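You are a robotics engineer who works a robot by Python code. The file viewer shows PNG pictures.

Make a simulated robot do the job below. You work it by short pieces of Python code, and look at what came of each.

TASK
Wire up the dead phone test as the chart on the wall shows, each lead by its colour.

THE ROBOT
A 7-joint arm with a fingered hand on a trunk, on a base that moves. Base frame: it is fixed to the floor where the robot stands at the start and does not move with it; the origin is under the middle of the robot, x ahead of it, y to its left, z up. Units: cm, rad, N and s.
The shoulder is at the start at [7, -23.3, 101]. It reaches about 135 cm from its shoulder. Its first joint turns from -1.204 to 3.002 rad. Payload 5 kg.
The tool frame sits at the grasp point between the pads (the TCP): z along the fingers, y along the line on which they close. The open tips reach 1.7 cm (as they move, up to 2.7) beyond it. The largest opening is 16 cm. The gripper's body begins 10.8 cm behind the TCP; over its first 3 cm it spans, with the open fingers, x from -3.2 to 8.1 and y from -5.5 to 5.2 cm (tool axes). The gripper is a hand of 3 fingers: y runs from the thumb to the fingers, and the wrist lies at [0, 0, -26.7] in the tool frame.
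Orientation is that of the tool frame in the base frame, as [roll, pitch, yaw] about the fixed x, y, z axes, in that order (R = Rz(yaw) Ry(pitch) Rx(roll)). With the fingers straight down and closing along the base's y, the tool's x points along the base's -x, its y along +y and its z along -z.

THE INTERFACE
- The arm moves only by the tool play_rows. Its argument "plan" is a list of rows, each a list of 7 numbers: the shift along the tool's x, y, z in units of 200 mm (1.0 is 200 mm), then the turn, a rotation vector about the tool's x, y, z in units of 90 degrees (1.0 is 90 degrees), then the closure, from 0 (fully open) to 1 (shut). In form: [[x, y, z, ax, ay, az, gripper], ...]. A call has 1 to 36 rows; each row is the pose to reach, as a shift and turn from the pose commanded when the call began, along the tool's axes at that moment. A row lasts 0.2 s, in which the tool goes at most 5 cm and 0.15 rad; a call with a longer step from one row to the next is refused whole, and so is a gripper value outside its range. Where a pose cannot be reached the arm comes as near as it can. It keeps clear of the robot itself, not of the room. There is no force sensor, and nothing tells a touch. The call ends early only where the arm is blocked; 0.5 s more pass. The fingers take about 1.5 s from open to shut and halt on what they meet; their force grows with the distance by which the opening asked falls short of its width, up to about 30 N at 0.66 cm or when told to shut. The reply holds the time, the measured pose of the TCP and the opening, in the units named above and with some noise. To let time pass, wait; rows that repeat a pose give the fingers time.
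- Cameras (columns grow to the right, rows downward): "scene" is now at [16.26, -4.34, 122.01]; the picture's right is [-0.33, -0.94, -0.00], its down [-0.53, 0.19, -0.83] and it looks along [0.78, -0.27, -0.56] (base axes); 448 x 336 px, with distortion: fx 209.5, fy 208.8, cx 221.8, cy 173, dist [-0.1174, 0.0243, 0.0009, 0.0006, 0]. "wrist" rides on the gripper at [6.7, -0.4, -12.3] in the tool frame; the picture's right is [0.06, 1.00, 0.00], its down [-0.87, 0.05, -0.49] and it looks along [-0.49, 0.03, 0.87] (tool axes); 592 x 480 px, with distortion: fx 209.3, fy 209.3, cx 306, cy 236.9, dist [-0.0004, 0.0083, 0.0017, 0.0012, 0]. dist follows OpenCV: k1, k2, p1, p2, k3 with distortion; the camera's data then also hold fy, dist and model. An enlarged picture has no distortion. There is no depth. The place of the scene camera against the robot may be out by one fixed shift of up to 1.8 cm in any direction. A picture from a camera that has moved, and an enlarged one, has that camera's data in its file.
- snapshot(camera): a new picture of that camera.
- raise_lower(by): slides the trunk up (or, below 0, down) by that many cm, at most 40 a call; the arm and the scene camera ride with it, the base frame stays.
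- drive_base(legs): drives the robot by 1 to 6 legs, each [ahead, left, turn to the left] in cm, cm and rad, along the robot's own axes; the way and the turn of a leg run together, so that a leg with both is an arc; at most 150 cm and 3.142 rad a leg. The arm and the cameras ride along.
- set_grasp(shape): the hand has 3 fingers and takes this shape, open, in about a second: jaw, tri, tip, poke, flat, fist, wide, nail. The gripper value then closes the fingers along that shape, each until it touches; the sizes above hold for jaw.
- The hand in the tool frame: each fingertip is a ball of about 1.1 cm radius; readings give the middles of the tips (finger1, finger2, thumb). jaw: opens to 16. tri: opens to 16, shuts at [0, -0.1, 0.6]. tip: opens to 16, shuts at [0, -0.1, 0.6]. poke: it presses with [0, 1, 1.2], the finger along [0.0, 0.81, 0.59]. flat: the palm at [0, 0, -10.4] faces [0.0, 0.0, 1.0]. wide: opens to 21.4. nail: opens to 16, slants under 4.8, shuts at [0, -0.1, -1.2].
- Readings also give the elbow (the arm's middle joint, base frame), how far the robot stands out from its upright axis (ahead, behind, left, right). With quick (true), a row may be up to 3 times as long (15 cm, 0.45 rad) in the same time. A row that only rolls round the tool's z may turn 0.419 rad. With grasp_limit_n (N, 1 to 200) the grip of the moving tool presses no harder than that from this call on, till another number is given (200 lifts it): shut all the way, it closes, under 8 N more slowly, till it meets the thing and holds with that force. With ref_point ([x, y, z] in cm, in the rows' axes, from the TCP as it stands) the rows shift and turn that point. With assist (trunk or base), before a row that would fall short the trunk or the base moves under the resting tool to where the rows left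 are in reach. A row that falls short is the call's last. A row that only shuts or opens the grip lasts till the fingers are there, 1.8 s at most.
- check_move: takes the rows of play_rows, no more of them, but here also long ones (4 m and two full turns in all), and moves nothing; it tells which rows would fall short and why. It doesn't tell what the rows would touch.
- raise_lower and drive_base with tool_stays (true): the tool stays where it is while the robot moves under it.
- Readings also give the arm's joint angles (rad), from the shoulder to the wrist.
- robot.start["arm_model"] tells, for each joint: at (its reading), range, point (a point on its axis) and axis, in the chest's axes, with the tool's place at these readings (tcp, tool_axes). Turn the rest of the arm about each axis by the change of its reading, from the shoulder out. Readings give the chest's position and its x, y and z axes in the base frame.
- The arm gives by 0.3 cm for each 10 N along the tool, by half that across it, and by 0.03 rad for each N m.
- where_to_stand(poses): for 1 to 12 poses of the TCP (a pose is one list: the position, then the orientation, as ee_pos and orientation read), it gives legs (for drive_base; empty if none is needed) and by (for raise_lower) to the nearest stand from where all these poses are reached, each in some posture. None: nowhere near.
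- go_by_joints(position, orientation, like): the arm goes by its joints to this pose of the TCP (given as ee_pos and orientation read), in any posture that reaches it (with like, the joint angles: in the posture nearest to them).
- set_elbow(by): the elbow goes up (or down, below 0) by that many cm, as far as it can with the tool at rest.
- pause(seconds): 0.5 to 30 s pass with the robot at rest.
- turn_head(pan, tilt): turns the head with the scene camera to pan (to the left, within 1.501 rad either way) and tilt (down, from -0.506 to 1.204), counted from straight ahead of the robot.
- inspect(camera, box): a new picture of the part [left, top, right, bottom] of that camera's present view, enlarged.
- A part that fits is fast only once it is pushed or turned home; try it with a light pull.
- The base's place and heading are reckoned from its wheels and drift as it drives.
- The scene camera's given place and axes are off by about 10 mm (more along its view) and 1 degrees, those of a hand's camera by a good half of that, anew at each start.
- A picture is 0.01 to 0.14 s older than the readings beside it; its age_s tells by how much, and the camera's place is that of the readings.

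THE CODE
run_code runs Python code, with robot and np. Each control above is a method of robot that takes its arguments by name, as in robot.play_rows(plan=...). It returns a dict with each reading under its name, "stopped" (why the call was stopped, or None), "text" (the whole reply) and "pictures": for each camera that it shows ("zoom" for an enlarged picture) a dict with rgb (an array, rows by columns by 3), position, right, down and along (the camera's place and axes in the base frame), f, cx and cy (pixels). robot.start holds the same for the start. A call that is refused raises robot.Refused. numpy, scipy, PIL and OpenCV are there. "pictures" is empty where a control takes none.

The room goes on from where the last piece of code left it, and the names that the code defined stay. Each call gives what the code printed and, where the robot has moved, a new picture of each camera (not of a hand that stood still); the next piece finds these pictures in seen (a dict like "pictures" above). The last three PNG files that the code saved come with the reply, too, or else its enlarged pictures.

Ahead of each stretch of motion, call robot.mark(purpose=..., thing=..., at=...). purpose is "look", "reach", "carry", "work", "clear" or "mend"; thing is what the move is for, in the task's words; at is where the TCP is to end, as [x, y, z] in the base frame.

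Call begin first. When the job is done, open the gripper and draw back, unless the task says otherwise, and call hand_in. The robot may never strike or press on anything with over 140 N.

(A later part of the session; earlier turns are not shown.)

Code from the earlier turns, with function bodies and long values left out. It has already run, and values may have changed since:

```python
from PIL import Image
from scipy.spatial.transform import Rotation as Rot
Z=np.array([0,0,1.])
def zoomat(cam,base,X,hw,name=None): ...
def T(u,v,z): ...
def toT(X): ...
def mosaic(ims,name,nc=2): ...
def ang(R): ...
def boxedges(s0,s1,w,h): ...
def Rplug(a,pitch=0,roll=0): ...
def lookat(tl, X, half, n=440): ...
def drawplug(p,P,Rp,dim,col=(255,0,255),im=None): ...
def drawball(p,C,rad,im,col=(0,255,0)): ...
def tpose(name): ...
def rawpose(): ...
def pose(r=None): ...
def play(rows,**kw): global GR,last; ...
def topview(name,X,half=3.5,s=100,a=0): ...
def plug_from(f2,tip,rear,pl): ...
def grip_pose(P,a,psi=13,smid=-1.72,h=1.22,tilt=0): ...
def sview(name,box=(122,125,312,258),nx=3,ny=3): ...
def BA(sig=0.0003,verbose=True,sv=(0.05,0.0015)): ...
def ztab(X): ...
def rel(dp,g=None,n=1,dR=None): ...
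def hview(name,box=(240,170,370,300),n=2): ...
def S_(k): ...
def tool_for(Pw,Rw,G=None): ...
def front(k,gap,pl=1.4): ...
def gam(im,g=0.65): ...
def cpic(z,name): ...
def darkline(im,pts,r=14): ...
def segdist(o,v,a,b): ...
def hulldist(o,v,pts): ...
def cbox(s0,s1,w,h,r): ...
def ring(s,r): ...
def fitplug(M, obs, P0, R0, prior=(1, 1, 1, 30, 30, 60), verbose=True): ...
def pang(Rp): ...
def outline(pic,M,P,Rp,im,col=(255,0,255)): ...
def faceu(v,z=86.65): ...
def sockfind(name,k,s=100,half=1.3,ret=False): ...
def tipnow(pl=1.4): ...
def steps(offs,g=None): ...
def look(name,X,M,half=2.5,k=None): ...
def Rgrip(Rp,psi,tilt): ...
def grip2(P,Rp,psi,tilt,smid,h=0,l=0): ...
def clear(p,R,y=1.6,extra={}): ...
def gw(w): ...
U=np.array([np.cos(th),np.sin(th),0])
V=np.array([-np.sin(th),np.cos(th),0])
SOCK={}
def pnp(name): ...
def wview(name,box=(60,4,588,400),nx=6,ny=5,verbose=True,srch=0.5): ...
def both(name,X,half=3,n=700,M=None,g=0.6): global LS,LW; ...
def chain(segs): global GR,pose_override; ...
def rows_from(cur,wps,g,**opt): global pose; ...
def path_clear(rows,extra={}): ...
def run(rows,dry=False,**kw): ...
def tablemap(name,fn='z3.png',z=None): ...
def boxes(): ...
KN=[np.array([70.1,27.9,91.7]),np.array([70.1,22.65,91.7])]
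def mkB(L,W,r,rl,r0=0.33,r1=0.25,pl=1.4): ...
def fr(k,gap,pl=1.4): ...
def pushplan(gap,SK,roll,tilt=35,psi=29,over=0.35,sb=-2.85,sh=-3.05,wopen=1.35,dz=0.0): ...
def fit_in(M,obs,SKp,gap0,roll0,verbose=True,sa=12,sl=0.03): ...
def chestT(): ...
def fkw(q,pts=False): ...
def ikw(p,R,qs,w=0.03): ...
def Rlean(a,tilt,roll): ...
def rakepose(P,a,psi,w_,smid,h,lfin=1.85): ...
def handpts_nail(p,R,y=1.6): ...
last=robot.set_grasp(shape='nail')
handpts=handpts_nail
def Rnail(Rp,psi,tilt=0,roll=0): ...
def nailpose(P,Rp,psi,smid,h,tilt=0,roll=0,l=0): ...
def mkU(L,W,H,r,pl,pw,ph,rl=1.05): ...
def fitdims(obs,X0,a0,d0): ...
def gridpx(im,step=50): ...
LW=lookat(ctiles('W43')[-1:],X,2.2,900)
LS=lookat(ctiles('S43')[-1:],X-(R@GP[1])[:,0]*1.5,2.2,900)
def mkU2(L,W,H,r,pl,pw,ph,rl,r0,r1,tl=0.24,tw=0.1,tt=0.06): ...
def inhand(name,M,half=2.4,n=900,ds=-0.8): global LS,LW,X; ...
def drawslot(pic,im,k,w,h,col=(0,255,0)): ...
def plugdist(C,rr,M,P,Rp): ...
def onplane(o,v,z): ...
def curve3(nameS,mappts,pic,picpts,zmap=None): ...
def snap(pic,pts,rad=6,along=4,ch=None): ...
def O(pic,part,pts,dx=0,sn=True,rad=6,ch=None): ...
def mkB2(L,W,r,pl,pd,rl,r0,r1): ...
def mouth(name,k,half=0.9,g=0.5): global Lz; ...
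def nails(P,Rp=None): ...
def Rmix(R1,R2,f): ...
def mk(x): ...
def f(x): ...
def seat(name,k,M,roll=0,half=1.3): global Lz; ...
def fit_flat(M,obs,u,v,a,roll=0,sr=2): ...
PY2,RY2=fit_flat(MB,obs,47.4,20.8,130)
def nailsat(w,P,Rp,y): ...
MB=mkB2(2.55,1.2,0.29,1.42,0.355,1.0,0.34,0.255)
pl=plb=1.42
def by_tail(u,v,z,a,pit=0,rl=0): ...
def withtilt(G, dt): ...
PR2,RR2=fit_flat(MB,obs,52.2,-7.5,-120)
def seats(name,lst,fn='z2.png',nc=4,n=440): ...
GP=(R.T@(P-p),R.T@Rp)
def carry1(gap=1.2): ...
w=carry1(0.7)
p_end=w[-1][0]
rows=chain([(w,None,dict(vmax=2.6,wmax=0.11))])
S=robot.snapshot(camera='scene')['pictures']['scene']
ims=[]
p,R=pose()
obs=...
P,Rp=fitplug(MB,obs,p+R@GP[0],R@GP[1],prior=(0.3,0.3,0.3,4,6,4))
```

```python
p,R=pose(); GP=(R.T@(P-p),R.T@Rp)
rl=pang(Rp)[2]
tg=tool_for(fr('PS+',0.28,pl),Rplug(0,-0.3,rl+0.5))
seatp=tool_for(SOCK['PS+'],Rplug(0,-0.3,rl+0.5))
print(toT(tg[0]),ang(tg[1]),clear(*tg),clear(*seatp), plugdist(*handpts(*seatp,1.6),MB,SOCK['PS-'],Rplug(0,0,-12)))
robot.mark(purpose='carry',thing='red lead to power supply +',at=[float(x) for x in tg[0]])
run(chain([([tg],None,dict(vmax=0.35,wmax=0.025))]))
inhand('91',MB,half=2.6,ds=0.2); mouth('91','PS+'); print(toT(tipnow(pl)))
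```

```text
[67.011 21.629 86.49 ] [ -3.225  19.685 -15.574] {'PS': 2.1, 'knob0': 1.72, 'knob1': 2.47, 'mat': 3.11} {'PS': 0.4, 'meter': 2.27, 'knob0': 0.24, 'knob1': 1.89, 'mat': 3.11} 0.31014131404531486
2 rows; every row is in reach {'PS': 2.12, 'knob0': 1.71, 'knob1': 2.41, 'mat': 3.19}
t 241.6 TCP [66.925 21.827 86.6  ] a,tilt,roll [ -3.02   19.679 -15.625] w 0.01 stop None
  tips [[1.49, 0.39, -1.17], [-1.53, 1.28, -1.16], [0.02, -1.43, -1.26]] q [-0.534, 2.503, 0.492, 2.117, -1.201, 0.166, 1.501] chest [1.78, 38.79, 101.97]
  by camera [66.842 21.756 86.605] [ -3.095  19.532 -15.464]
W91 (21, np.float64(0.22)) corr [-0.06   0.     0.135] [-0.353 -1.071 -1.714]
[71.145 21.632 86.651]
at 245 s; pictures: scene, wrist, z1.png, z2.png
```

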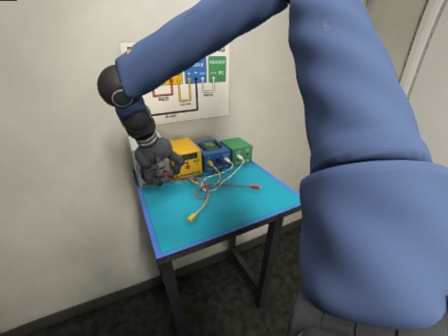

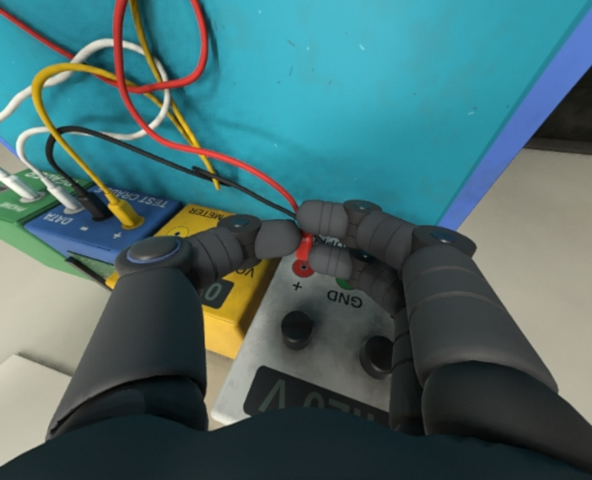

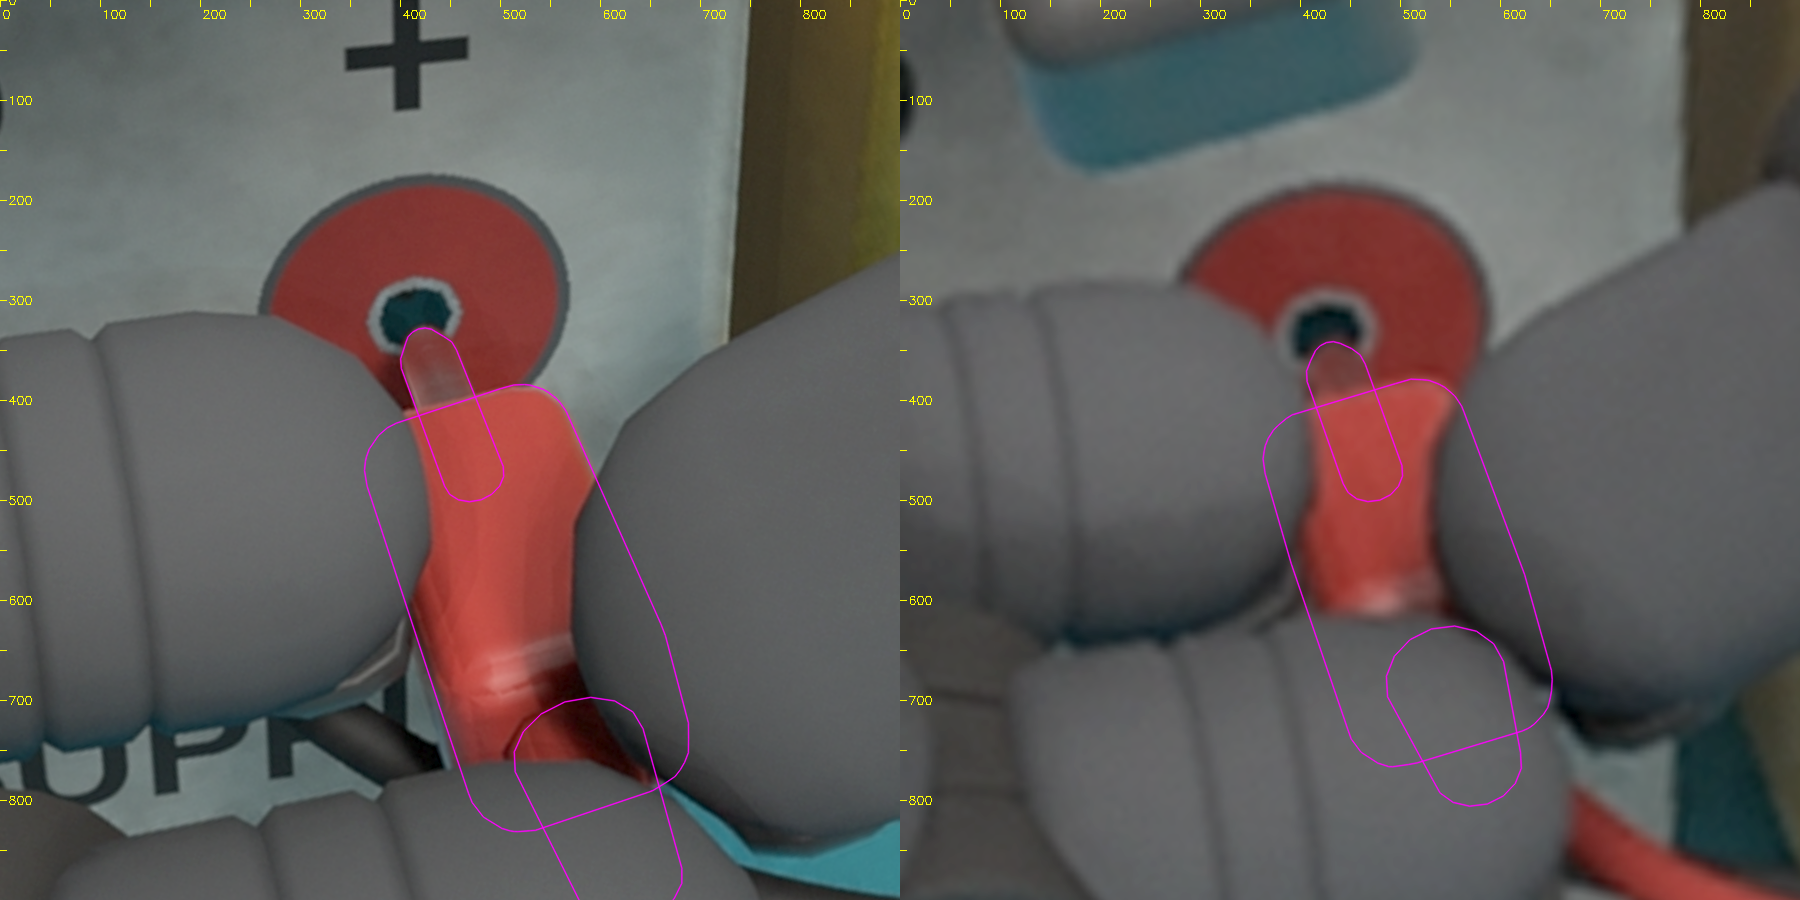

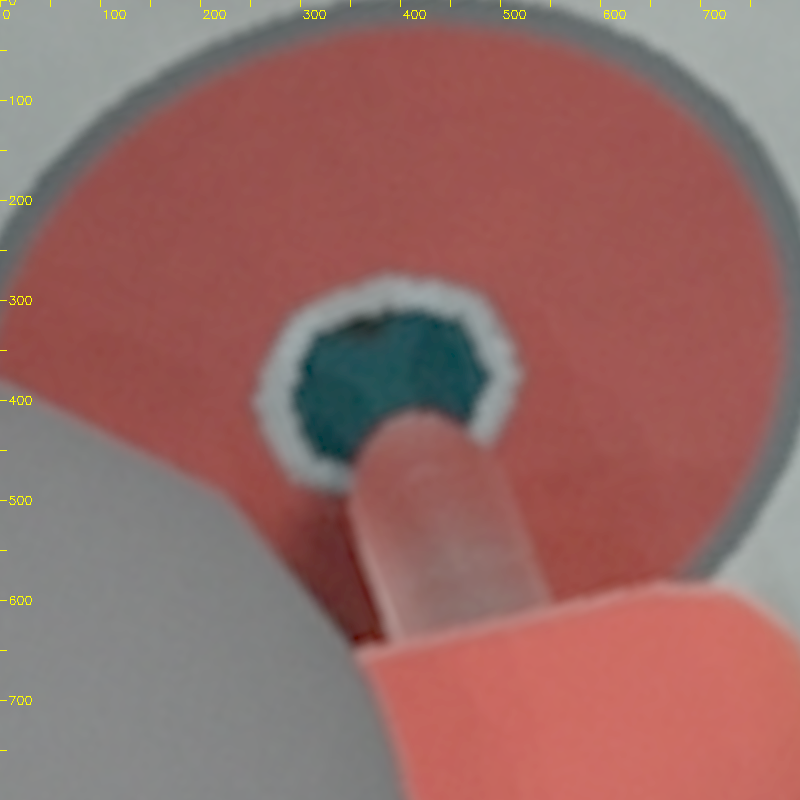

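```python
c=-V*0.03-Z*0.03
p,R=pose()
robot.mark(purpose='work',thing='red lead into power supply +',at=[float(x) for x in p+U*1.8])
run(steps([c+U*.18,c+U*.46,c+U*.8]))
inhand('92',MB,half=2.6,ds=0.2); mouth('92','PS+'); print(toT(tipnow(pl)))
```

```text
3 rows; every row is in reach {'PS': 1.39, 'knob0': 1.03, 'knob1': 2.04, 'mat': 3.22}
t 246.3 TCP [67.59  21.726 86.37 ] a,tilt,roll [ -3.09  19.79 -15.56] w 0.01 stop None
  tips [[1.49, 0.39, -1.17], [-1.53, 1.28, -1.16], [-0.04, -1.42, -1.19]] q [-0.559, 2.48, 0.524, 2.1, -1.232, 0.154, 1.484] chest [1.81, 38.79, 102.1]
  by camera [67.55  21.537 86.56 ] [ -3.114  19.788 -15.508]
W92 (19, np.float64(0.22)) corr [0.096 0.062 0.104] [ 1.259 -0.129 -0.745]
[71.853 21.59  86.613]
at 246 s; pictures: scene, wrist, z1.png, z2.png
```

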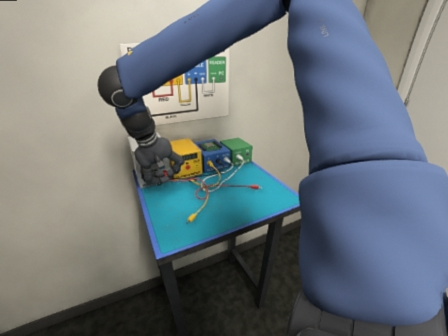

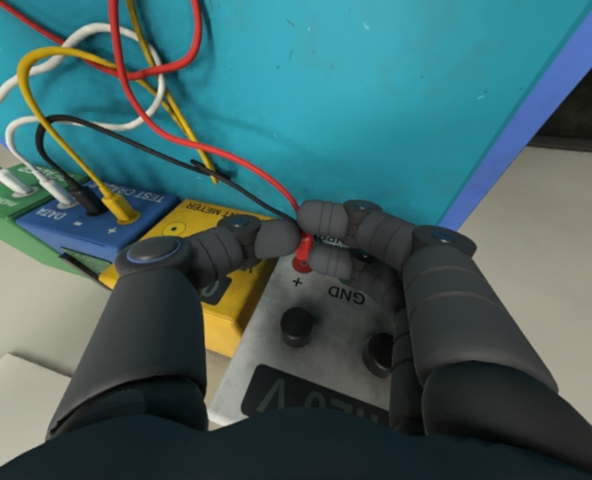

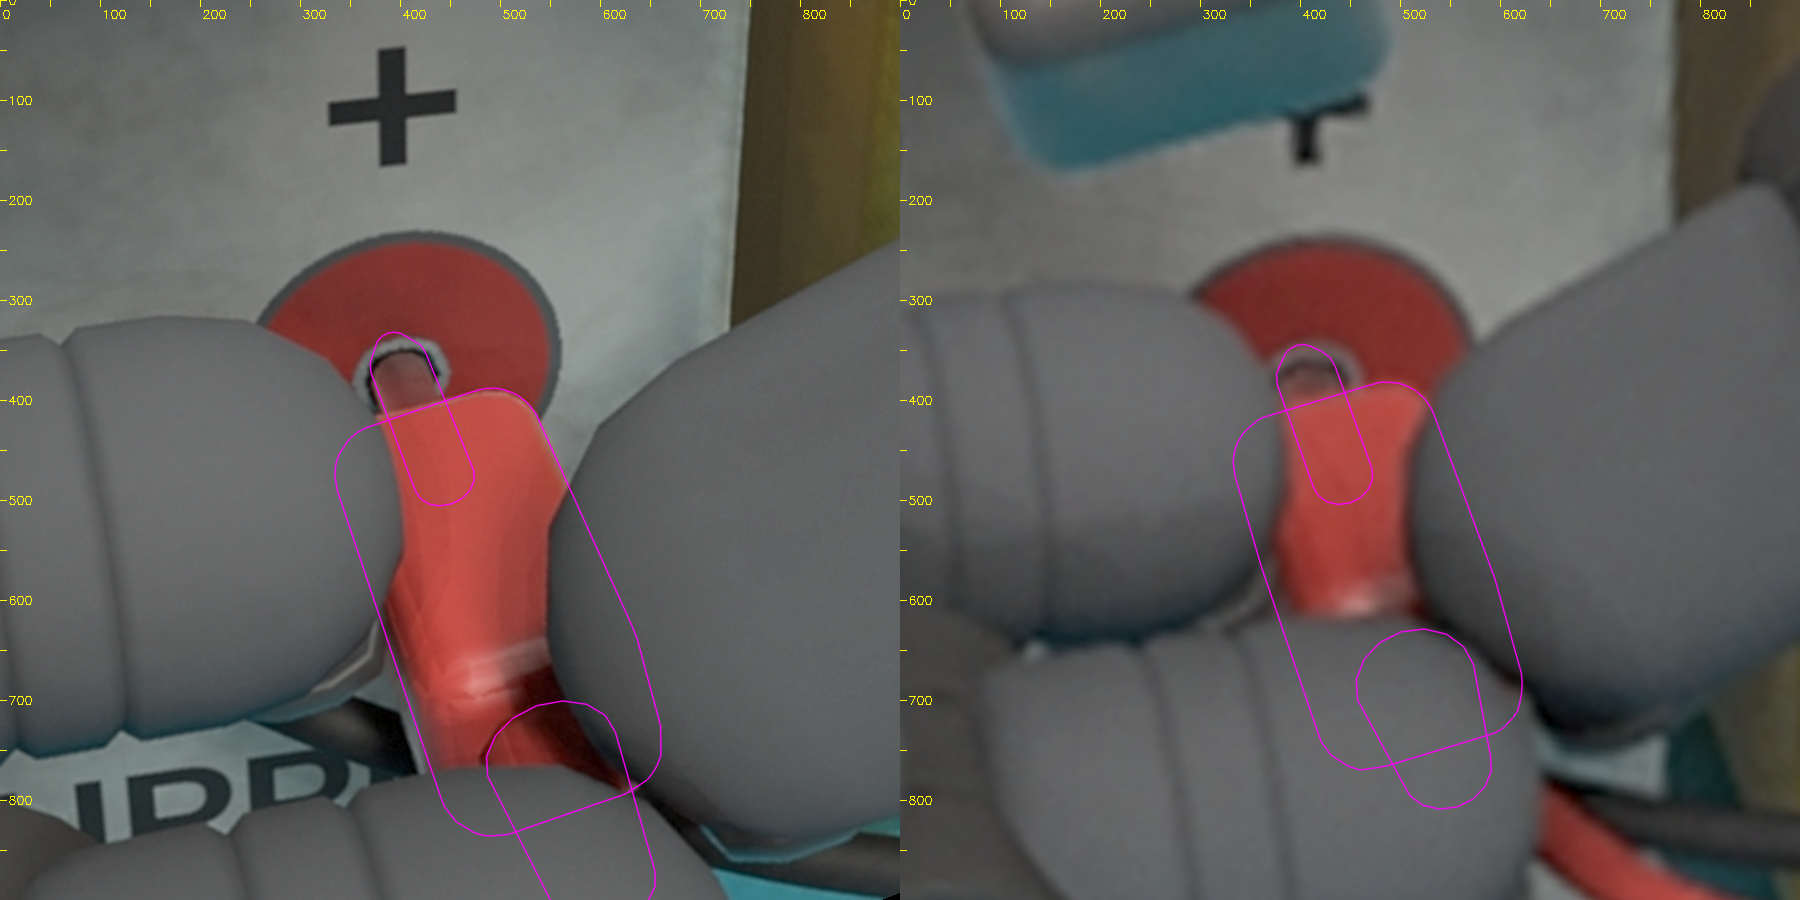

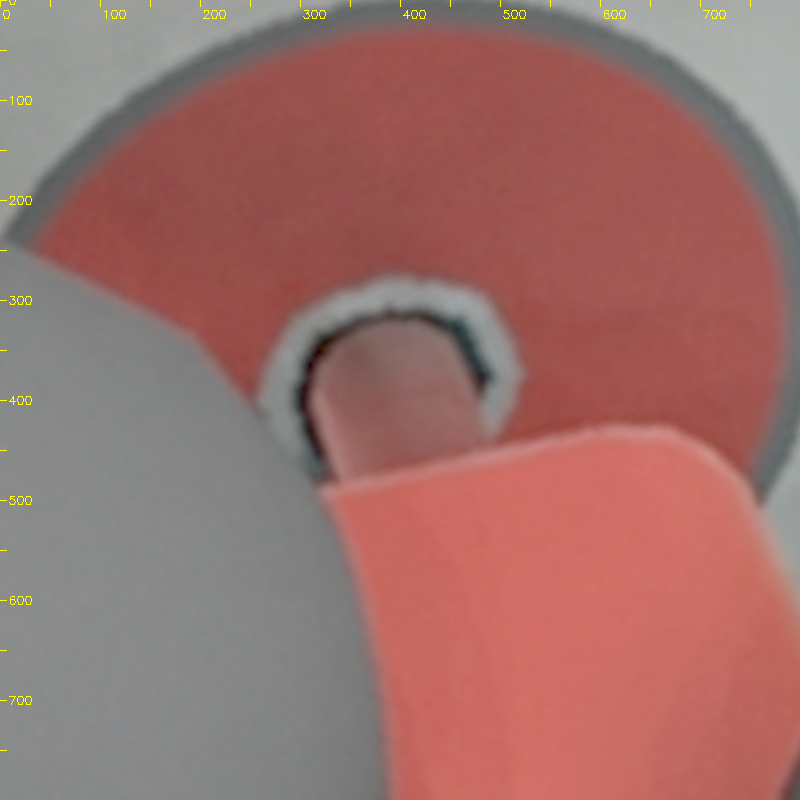

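```python
d=U+V*.03-Z*.02
run(steps([d*.35,d*.7,d*1.05,d*1.33]))
inhand('93',MB,half=2.6,ds=0.2); seat('93','PS+',MB,rl); print(toT(tipnow(0)), clear(*pose()))
```

```text
4 rows; every row is in reach {'PS': 0.15, 'meter': 1.99, 'knob0': 0.0, 'knob1': 1.82, 'mat': 3.17}
t 247.4 TCP [68.693 21.714 86.41 ] a,tilt,roll [ -3.131  19.73  -15.565] w 0.01 stop None
  tips [[1.49, 0.39, -1.17], [-1.53, 1.28, -1.16], [-0.04, -1.42, -1.19]] q [-0.571, 2.485, 0.52, 2.072, -1.227, 0.157, 1.464] chest [1.64, 38.84, 102.11]
  by camera [68.651 21.583 86.525] [ -3.12   19.635 -15.563]
W93 (20, np.float64(0.32)) corr [0.057 0.038 0.068] [ 0.69  -0.813 -0.467]
[71.497 21.587 86.606] {'PS': 0.4, 'meter': 2.25, 'knob0': 0.24, 'knob1': 1.9, 'mat': 3.11}
at 247 s; pictures: scene, wrist, z1.png, z2.png
```

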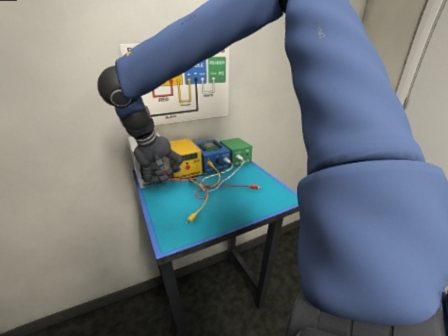

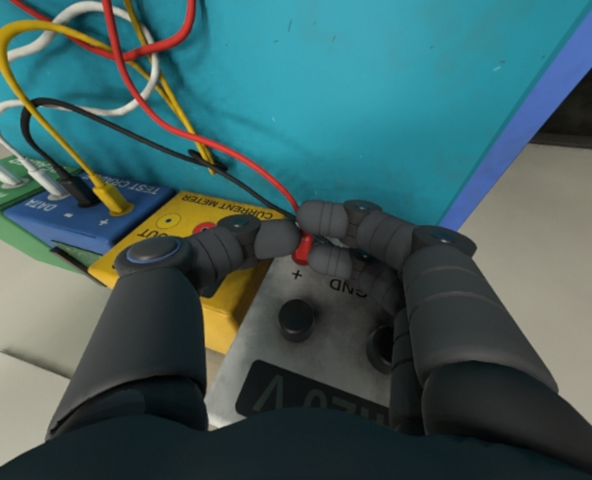

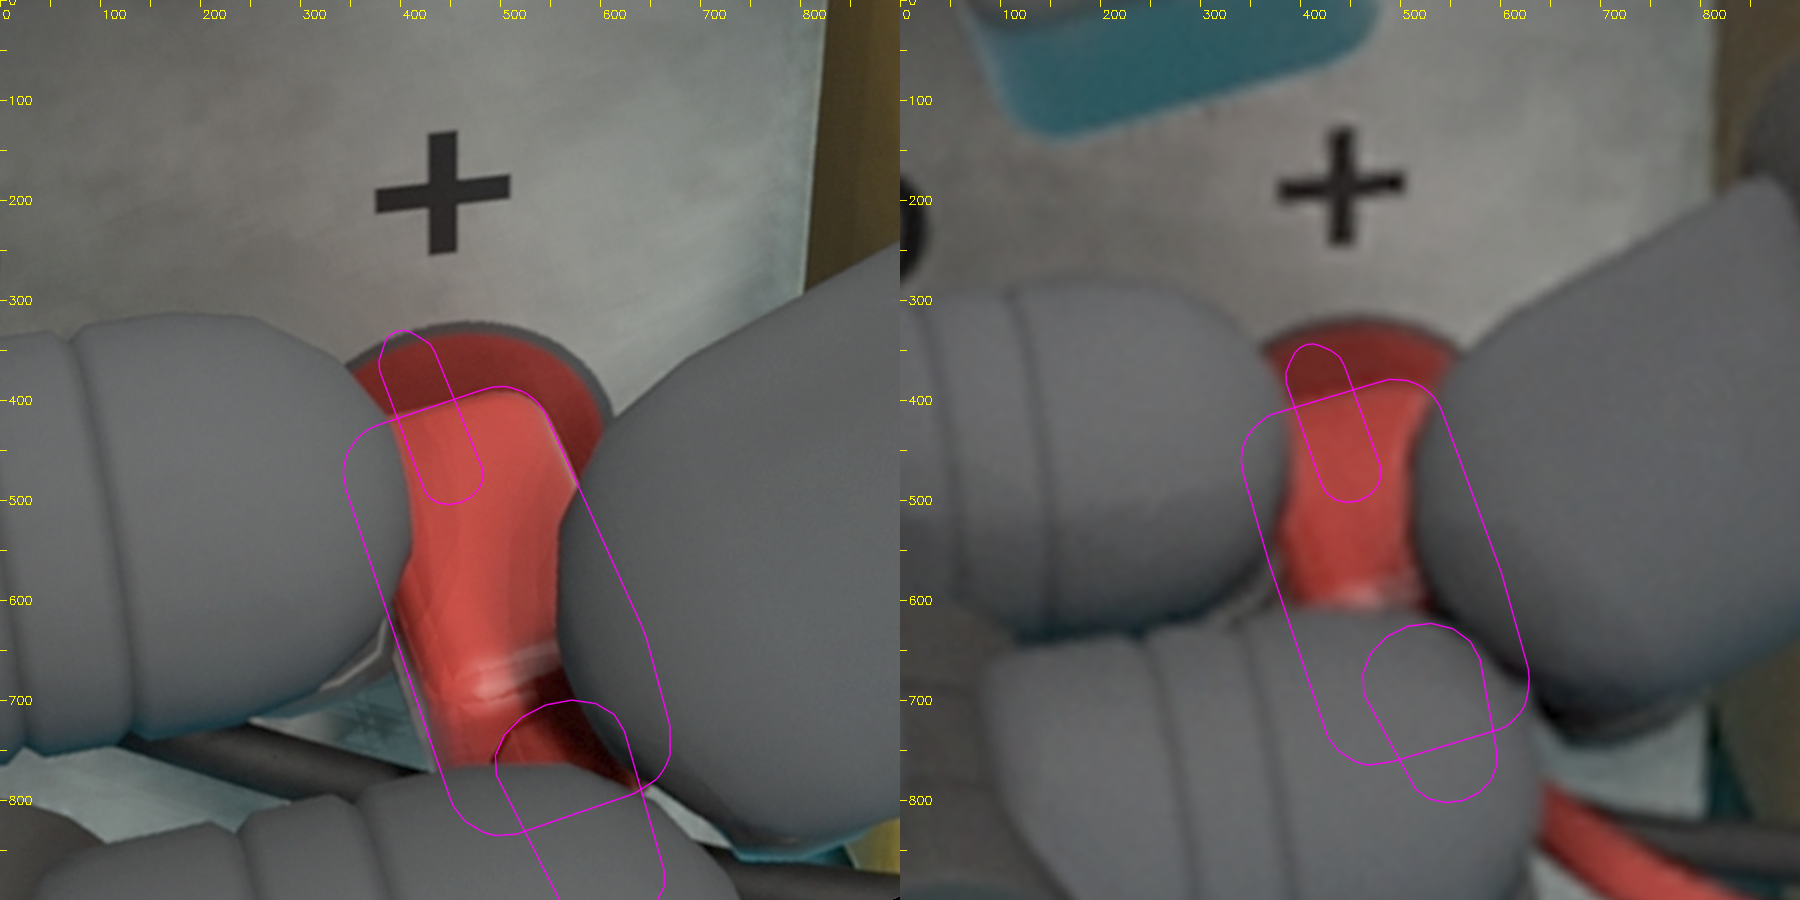

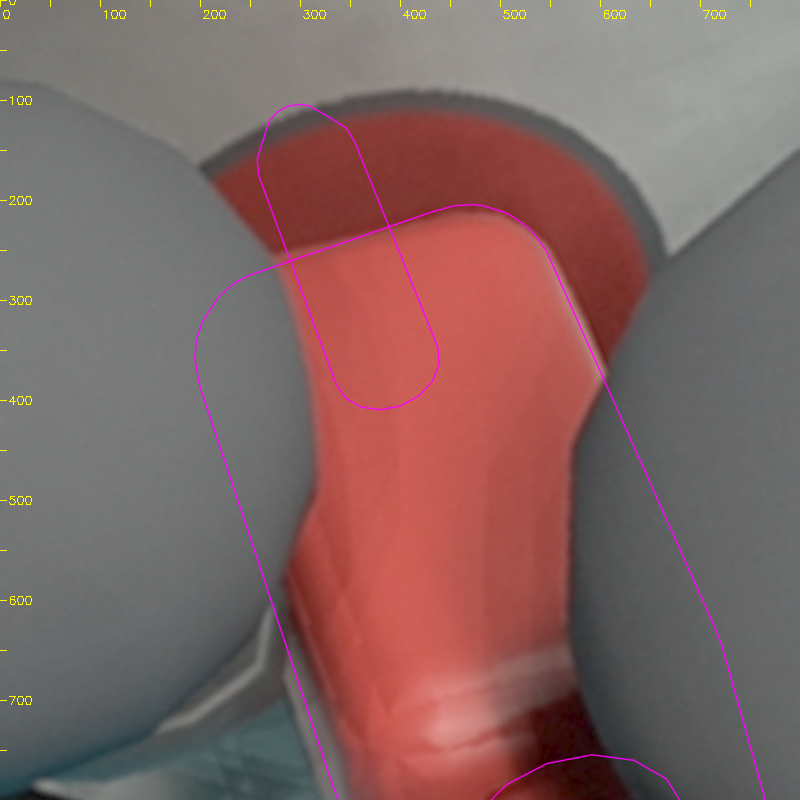

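```python
run(steps([-U*.22,-U*.46-V*.04]))
inhand('94',MB,half=2.6,ds=0.2); seat('94','PS+',MB,rl+2); print(toT(tipnow(0)), clear(*pose()))
# plan the next pick from the head camera
S=robot.snapshot(camera='scene')['pictures']['scene']
LY=lookat([cpic(zoomat('scene',S,PY2-RY2[:,0]*1.0,25),'S94')],PY2-RY2[:,0]*1.0,3.2,900)
Image.fromarray(gridpx(outline(LY,MB,PY2,RY2,gam(LY['rgb'],0.8)))).save('z3.png')
```

```text
2 rows; every row is in reach {'PS': 0.63, 'meter': 2.47, 'knob0': 0.36, 'knob1': 1.85, 'mat': 3.19}
t 247.9 TCP [68.68  21.719 86.38 ] a,tilt,roll [ -3.091  19.821 -15.722] w 0.01 stop None
  tips [[1.49, 0.39, -1.17], [-1.53, 1.28, -1.16], [-0.04, -1.42, -1.19]] q [-0.569, 2.484, 0.518, 2.077, -1.227, 0.152, 1.47] chest [1.71, 38.78, 102.06]
  by camera [68.599 21.73  86.537] [ -3.218  19.819 -15.602]
W94 (21, np.float64(0.3)) corr [-0.102  0.013  0.144] [ 0.382  1.079 -0.12 ]
[71.488 21.588 86.601] {'PS': 0.41, 'meter': 2.27, 'knob0': 0.26, 'knob1': 1.91, 'mat': 3.09}
at 248 s; pictures: scene, wrist, z1.png, z2.png, z3.png
```

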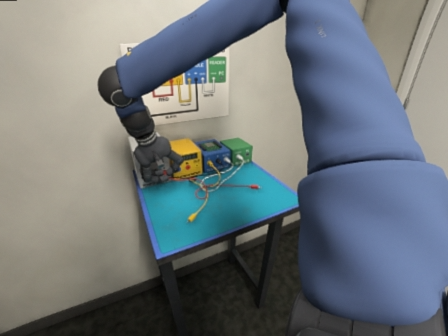

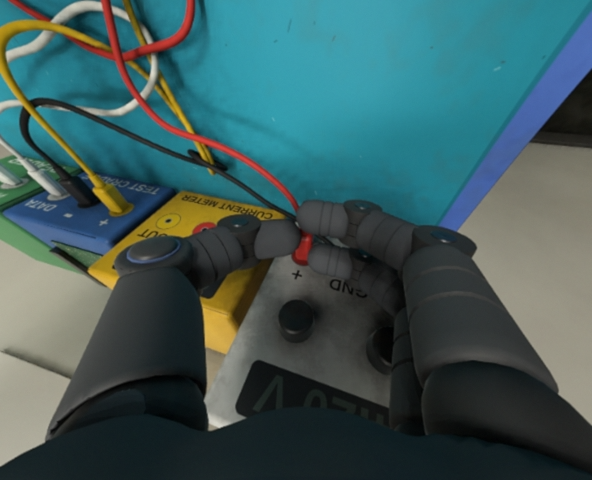

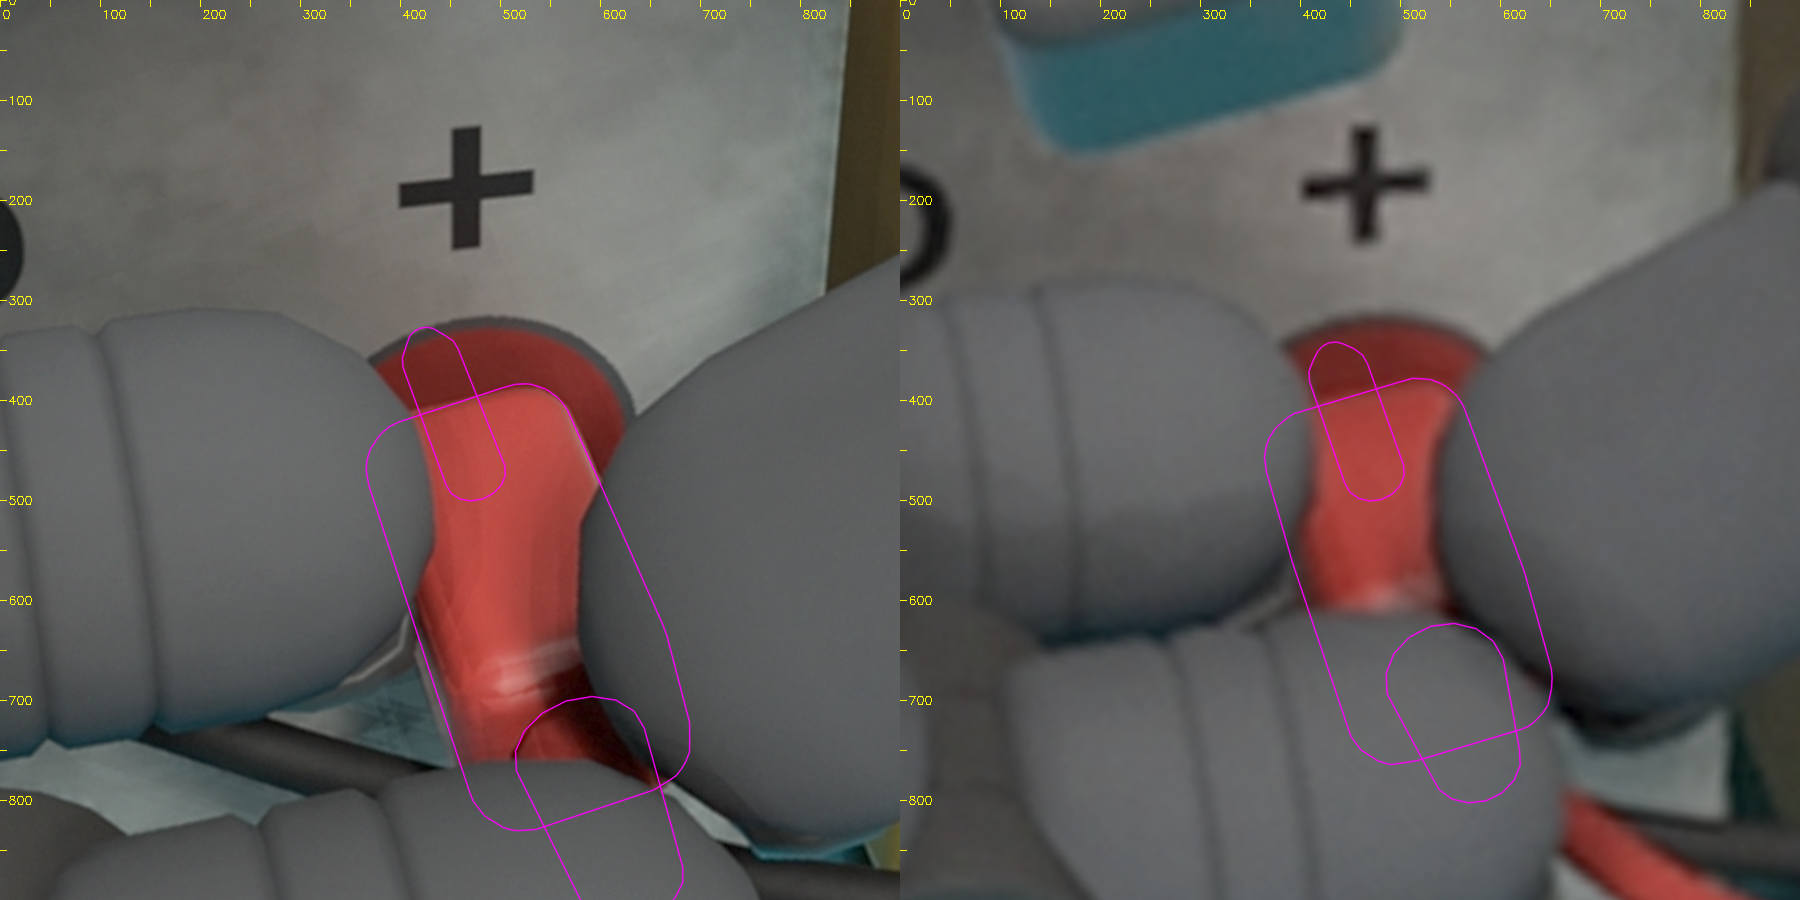

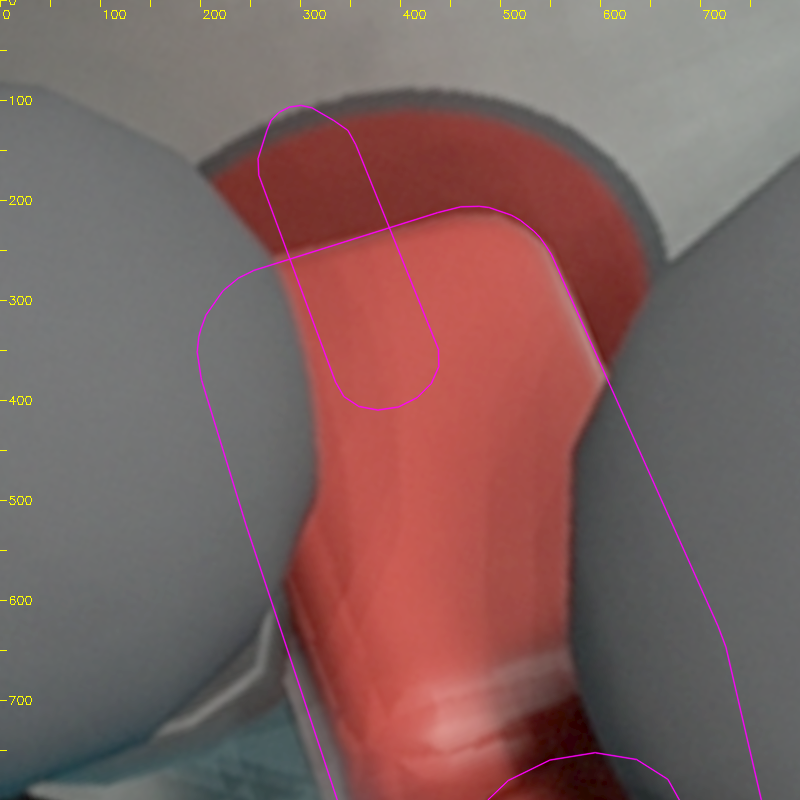

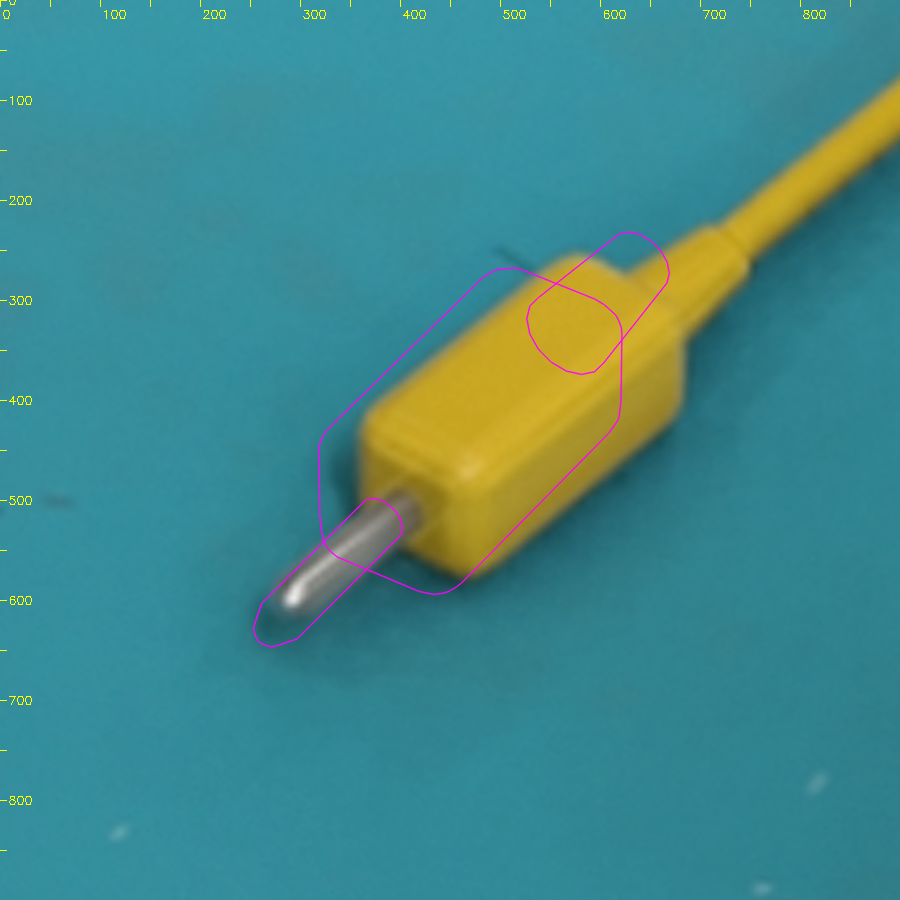

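```python
obs=[O(LY,'body',[(361,440),(361,470),(380,398),(450,343),(520,288),(575,252),(605,263),(685,370),(680,405),(620,458),(550,517),(478,576),(440,568)],ch=0),
     O(LY,'pin',[(278,603),(292,567),(335,533),(320,610),(365,572)],sn=False),
     O(LY,'rel',[(660,257),(715,228),(750,265),(710,312)],ch=0)]
PY2,RY2=fit_flat(MB,obs,47.4,20.7,126)
Image.fromarray(gridpx(outline(LY,MB,PY2,RY2,gam(LY['rgb'],0.8)))).save('z3.png')
print(KN)
p,R=pose()
for y in (1.3,1.6,1.8,2.0,2.2):
  for off in ([0,0,0],[0,-0.3,0],[-0.1,-0.4,0.8],[-0.5,-0.5,1.2],[-1.5,-0.6,1.8],[-3,-0.6,2.5]):
    pp=p+U*off[0]+V*off[1]+Z*off[2]; hp=handpts(pp,R,y)
    print(y,off,clear(pp,R,y),'PS-',round(plugdist(*hp,MB,SOCK['PS-'],Rplug(0,0,-12)),2),'PS+',round(plugdist(*hp,MB,SOCK['PS+'],Rplug(0,0,-12)),2))
```

```text
res [ 0.01  0.02  0.    0.    0.   -0.01  0.    0.01 -0.01 -0.    0.    0.    0.02 -0.05  0.    0.    0.   -0.01  0.01  0.    0.02  0.01]
front [47.485 20.723 82.727] tip [46.683 21.895 82.716] a,pitch,roll [124.397  -0.443  -0.301] sig [0.02  0.022 0.02 ] [0.408 0.505 1.682]
[array([70.1, 27.9, 91.7]), array([70.1 , 22.65, 91.7 ])]
1.3 [0, 0, 0] {'PS': 0.42, 'meter': 2.27, 'knob0': 0.2, 'knob1': 1.83, 'mat': 3.17} PS- 0.51 PS+ 0.14
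1.3 [0, -0.3, 0] {'PS': 0.42, 'meter': 2.25, 'knob0': 0.16, 'knob1': 1.83, 'mat': 3.17} PS- 0.64 PS+ -0.05
1.3 [-0.1, -0.4, 0.8] {'PS': 0.52, 'meter': 2.34, 'knob0': -0.06, 'knob1': 1.05, 'mat': 3.97} PS- 1.37 PS+ 0.52
1.3 [-0.5, -0.5, 1.2] {'PS': 0.92, 'meter': 2.73, 'knob0': 0.18, 'knob1': 0.79, 'mat': 4.37} PS- 1.76 PS+ 0.85
1.3 [-1.5, -0.6, 1.8] {'PS': 1.92, 'knob0': 0.95, 'knob1': 1.01, 'mat': 4.97} PS- 2.51 PS+ 1.53
1.3 [-3, -0.6, 2.5] {'knob0': 2.34, 'knob1': 2.17, 'mat': 5.67} PS- 3.61 PS+ 2.83
1.6 [0, 0, 0] {'PS': 0.41, 'meter': 2.27, 'knob0': 0.26, 'knob1': 1.91, 'mat': 3.09} PS- 0.3 PS+ 0.34
1.6 [0, -0.3, 0] {'PS': 0.41, 'meter': 2.24, 'knob0': 0.19, 'knob1': 1.91, 'mat': 3.09} PS- 0.5 PS+ 0.13
1.6 [-0.1, -0.4, 0.8] {'PS': 0.51, 'meter': 2.34, 'knob0': -0.05, 'knob1': 1.13, 'mat': 3.89} PS- 1.18 PS+ 0.61
1.6 [-0.5, -0.5, 1.2] {'PS': 0.91, 'meter': 2.74, 'knob0': 0.19, 'knob1': 0.85, 'mat': 4.29} PS- 1.57 PS+ 0.89
1.6 [-1.5, -0.6, 1.8] {'PS': 1.91, 'knob0': 0.94, 'knob1': 1.04, 'mat': 4.89} PS- 2.3 PS+ 1.54
1.6 [-3, -0.6, 2.5] {'knob0': 2.28, 'knob1': 2.19, 'mat': 5.59} PS- 3.4 PS+ 2.81
1.8 [0, 0, 0] {'PS': 0.4, 'meter': 2.26, 'knob0': 0.3, 'knob1': 1.96, 'mat': 3.04} PS- 0.17 PS+ 0.49
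1.8 [0, -0.3, 0] {'PS': 0.4, 'meter': 2.25, 'knob0': 0.22, 'knob1': 1.96, 'mat': 3.04} PS- 0.38 PS+ 0.27
1.8 [-0.1, -0.4, 0.8] {'PS': 0.5, 'meter': 2.34, 'knob0': -0.04, 'knob1': 1.18, 'mat': 3.84} PS- 1.05 PS+ 0.69
1.8 [-0.5, -0.5, 1.2] {'PS': 0.9, 'meter': 2.73, 'knob0': 0.2, 'knob1': 0.9, 'mat': 4.24} PS- 1.45 PS+ 0.95
1.8 [-1.5, -0.6, 1.8] {'PS': 1.9, 'knob0': 0.94, 'knob1': 1.06, 'mat': 4.84} PS- 2.15 PS+ 1.56
1.8 [-3, -0.6, 2.5] {'knob0': 2.24, 'knob1': 2.19, 'mat': 5.54} PS- 3.24 PS+ 2.82
2.0 [0, 0, 0] {'PS': 0.39, 'meter': 2.26, 'knob0': 0.32, 'knob1': 2.02, 'mat': 2.98} PS- 0.04 PS+ 0.64
2.0 [0, -0.3, 0] {'PS': 0.39, 'meter': 2.24, 'knob0': 0.25, 'knob1': 2.01, 'mat': 2.98} PS- 0.24 PS+ 0.43
2.0 [-0.1, -0.4, 0.8] {'PS': 0.49, 'meter': 2.34, 'knob0': -0.03, 'knob1': 1.23, 'mat': 3.78} PS- 0.93 PS+ 0.79
2.0 [-0.5, -0.5, 1.2] {'PS': 0.89, 'meter': 2.73, 'knob0': 0.21, 'knob1': 0.94, 'mat': 4.18} PS- 1.33 PS+ 1.02
2.0 [-1.5, -0.6, 1.8] {'PS': 1.89, 'knob0': 0.94, 'knob1': 1.08, 'mat': 4.78} PS- 2.0 PS+ 1.6
2.0 [-3, -0.6, 2.5] {'knob0': 2.22, 'knob1': 2.19, 'mat': 5.48} PS- 3.08 PS+ 2.83
2.2 [0, 0, 0] {'PS': 0.38, 'meter': 2.26, 'knob0': 0.34, 'knob1': 2.09, 'mat': 2.93} PS- -0.08 PS+ 0.81
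2.2 [0, -0.3, 0] {'PS': 0.38, 'meter': 2.24, 'knob0': 0.27, 'knob1': 2.07, 'mat': 2.93} PS- 0.1 PS+ 0.59
2.2 [-0.1, -0.4, 0.8] {'PS': 0.48, 'meter': 2.34, 'knob0': -0.02, 'knob1': 1.28, 'mat': 3.73} PS- 0.82 PS+ 0.89
2.2 [-0.5, -0.5, 1.2] {'PS': 0.88, 'meter': 2.73, 'knob0': 0.22, 'knob1': 0.99, 'mat': 4.13} PS- 1.17 PS+ 1.1
2.2 [-1.5, -0.6, 1.8] {'PS': 1.88, 'knob0': 0.95, 'knob1': 1.11, 'mat': 4.73} PS- 1.86 PS+ 1.64
2.2 [-3, -0.6, 2.5] {'knob0': 2.2, 'knob1': 2.21, 'mat': 5.43} PS- 2.93 PS+ 2.85
at 248 s; pictures: z3.png
```

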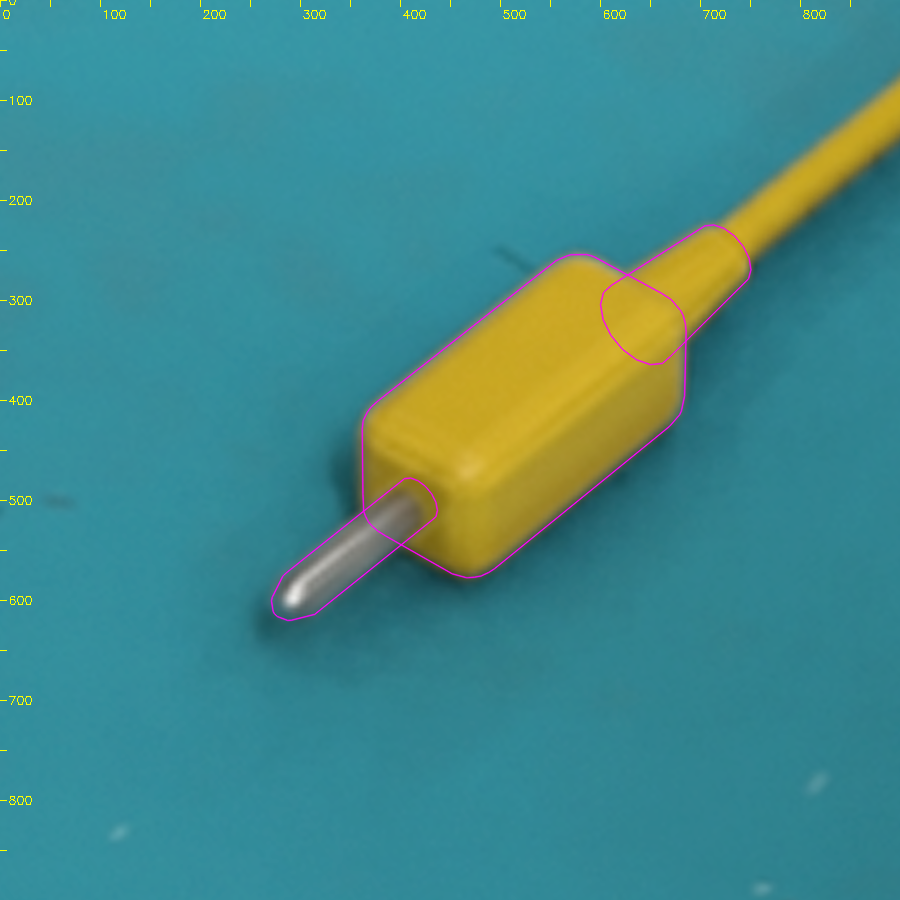

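```python
gp=nailpose(PY2,RY2,11,-2.0,0.1,tilt=11.5,roll=-4,l=0.0)
hov=(gp[0]+Z*1.7,gp[1])
print(toT(gp[0]),ang(gp[1]),clear(*gp,2.1)); nailsat(gp,PY2,RY2,2.1)
p,R=pose()
def off(a,b,c): return p+U*a+V*b+Z*c
w1=[(off(-0.35,-0.15,0.6),R),(off(-0.95,-0.3,1.3),R)]
w2=[(off(-2.2,-0.3,2.3),Rlean(-2,18.5,-14)),(off(-5.5,-0.3,4.0),Rlean(8,13,-9)),(T(57.5,21,91.5),Rlean(45,6,-3)),(T(52,19.8,90),Rlean(100,8,-3)),(gp[0]+Z*3.6,Rmix(Rlean(100,8,-3),gp[1],0.85)),hov]
rows=steps([U*.03-V*.08],gw(1.6))
segs=[(w1,gw(1.6),dict(vmax=0.8,wmax=0.05)),(w2,gw(2.0),dict(vmax=2.4,wmax=0.14))]
rows2=chain(segs)
q=np.array(last['joint_angles'] if 'joint_angles' in last else 0); print(last.keys())
```

```text
[49.07  18.533 82.505] [135.29   10.107  -6.321] {'mat': 0.01}
  rear ball [-4.77  1.75  0.39] nail corner [-3.85  1.03 -0.35]
  front ball [-1.89  2.37  0.98] nail corner [-0.97  1.65  0.25]
  thumb ball [-2.55 -2.11  1.26] nail corner [-1.89 -1.29  0.11]
dict_keys(['stopped', 'text', 'clock', 'ee_pos', 'orientation', 'gripper_width', 'shape', 'fingertips', 'joint angles', 'elbow', "joints allow a turn about the tool's z of", 'trunk travel left (down, up)', 'robot x, y, heading', 'stands out', 'chest position', 'chest axes', 'head pan, tilt', 'pictures'])
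at 248 s; pictures: none, as the robot has not moved
```

```python
def simq(rows,every=2):
    p0,R0=pose(); q=np.array(last['joint angles'],float)
    for i,x in enumerate(rows):
        pp=p0+R0@np.array(x[:3])*20; RR=R0@Rot.from_rotvec(np.array(x[3:6])*np.pi/2).as_matrix()
        r=ikw(pp,RR,q); q=np.array(r[0] if isinstance(r,tuple) else r)
        if i%every==0 or i==len(rows)-1: print(i,toT(pp).round(1),ang(RR).round(0),q.round(2))
rows=steps([U*.03-V*.08],gw(1.6))+rows2
simq(rows); run(rows,dry=True)
```

```text
0 [68.7 21.5 86.5] [ -3.  20. -16.] [-0.59  2.46  0.55  2.06 -1.25  0.14  1.45]
2 [68.4 21.5 87. ] [ -3.  20. -16.] [-0.58  2.46  0.54  2.07 -1.26  0.15  1.45]
4 [67.9 21.3 87.6] [ -3.  20. -16.] [-0.56  2.46  0.54  2.08 -1.26  0.16  1.45]
6 [67.1 21.3 88.3] [ -5.  20. -14.] [-0.54  2.45  0.54  2.09 -1.26  0.18  1.49]
8 [63.6 21.3 90.3] [ 4. 14. -9.] [-0.42  2.38  0.51  2.14 -1.2   0.28  1.33]
10 [60.9 21.3 91. ] [20. 10. -7.] [-0.35  2.33  0.47  2.18 -1.16  0.35  1.07]
12 [58.7 21.2 91.4] [35.  7. -5.] [-0.3   2.3   0.44  2.19 -1.13  0.42  0.8 ]
14 [56.9 20.9 91.5] [50.  6. -3.] [-0.25  2.27  0.41  2.21 -1.11  0.47  0.53]
16 [55.2 20.6 91.2] [66.  7. -3.] [-0.21  2.24  0.38  2.24 -1.08  0.49  0.27]
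18 [53.7 20.3 90.8] [81.  7. -3.] [-0.17  2.22  0.35  2.26 -1.07  0.51  0.  ]
20 [52.3 19.9 90.1] [96.  8. -3.] [-0.15  2.2   0.31  2.28 -1.05  0.53 -0.27]
22 [50.5 19.2 89. ] [112.   9.  -4.] [-0.1   2.17  0.26  2.3  -1.03  0.54 -0.54]
24 [49.1 18.6 86.6] [127.  10.  -5.] [-0.09  2.14  0.2   2.33 -1.01  0.53 -0.82]
26 [49.1 18.5 84.2] [135.  10.  -6.] [-0.13  2.12  0.19  2.33 -1.    0.5  -0.97]
27 rows; every row is in reach {'PS': 0.36, 'meter': 2.23, 'knob0': 0.18, 'knob1': 1.04, 'mat': 1.71}
at 248 s; pictures: scene, wrist
```

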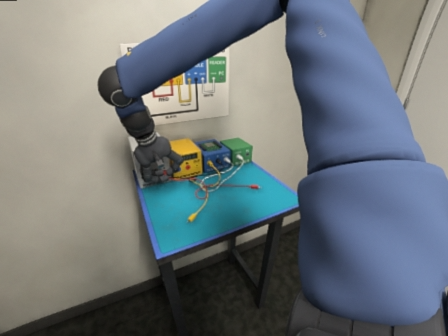

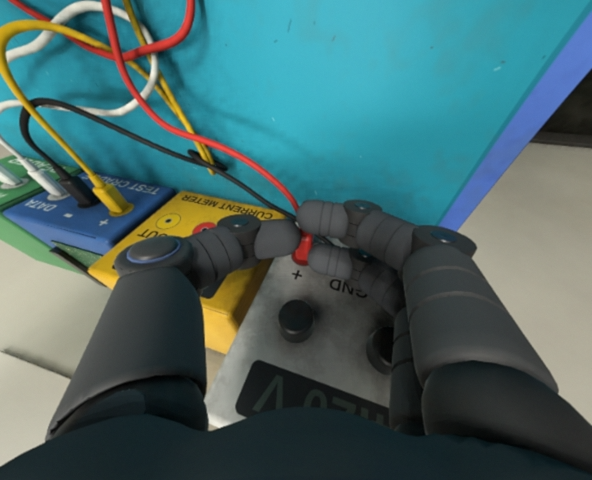

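```python
robot.mark(purpose='clear',thing='red lead at power supply +',at=[float(x) for x in off(-0.95,-0.3,1.3)])
rows=steps([U*.04-V*.08],gw(1.6))+steps([-V*.1+Z*.05,-U*.35-V*.15+Z*.6,-U*.95-V*.3+Z*1.3],gw(1.6))
run(rows,grasp_limit_n=10)
both('95',SOCK['PS+']-U*2,4,800)
```

```text
4 rows; every row is in reach {'PS': 0.35, 'meter': 2.22, 'knob0': 0.25, 'knob1': 1.05, 'mat': 3.01}
t 249.8 TCP [67.743 21.314 87.65 ] a,tilt,roll [ -3.167  19.8   -15.614] w 1.65 stop None
  tips [[1.55, 1.9, -1.15], [-1.49, 1.87, -1.03], [0.04, -1.98, -1.29]] q [-0.538, 2.48, 0.52, 2.094, -1.239, 0.171, 1.47] chest [1.71, 38.77, 102.05]
  by camera [67.729 21.376 87.825] [ -3.176  19.711 -15.433]
W95 (24, np.float64(0.21)) corr [ 0.005 -0.044  0.045] [ 1.317 -0.148 -1.117]
at 250 s; pictures: scene, wrist, z1.png
```

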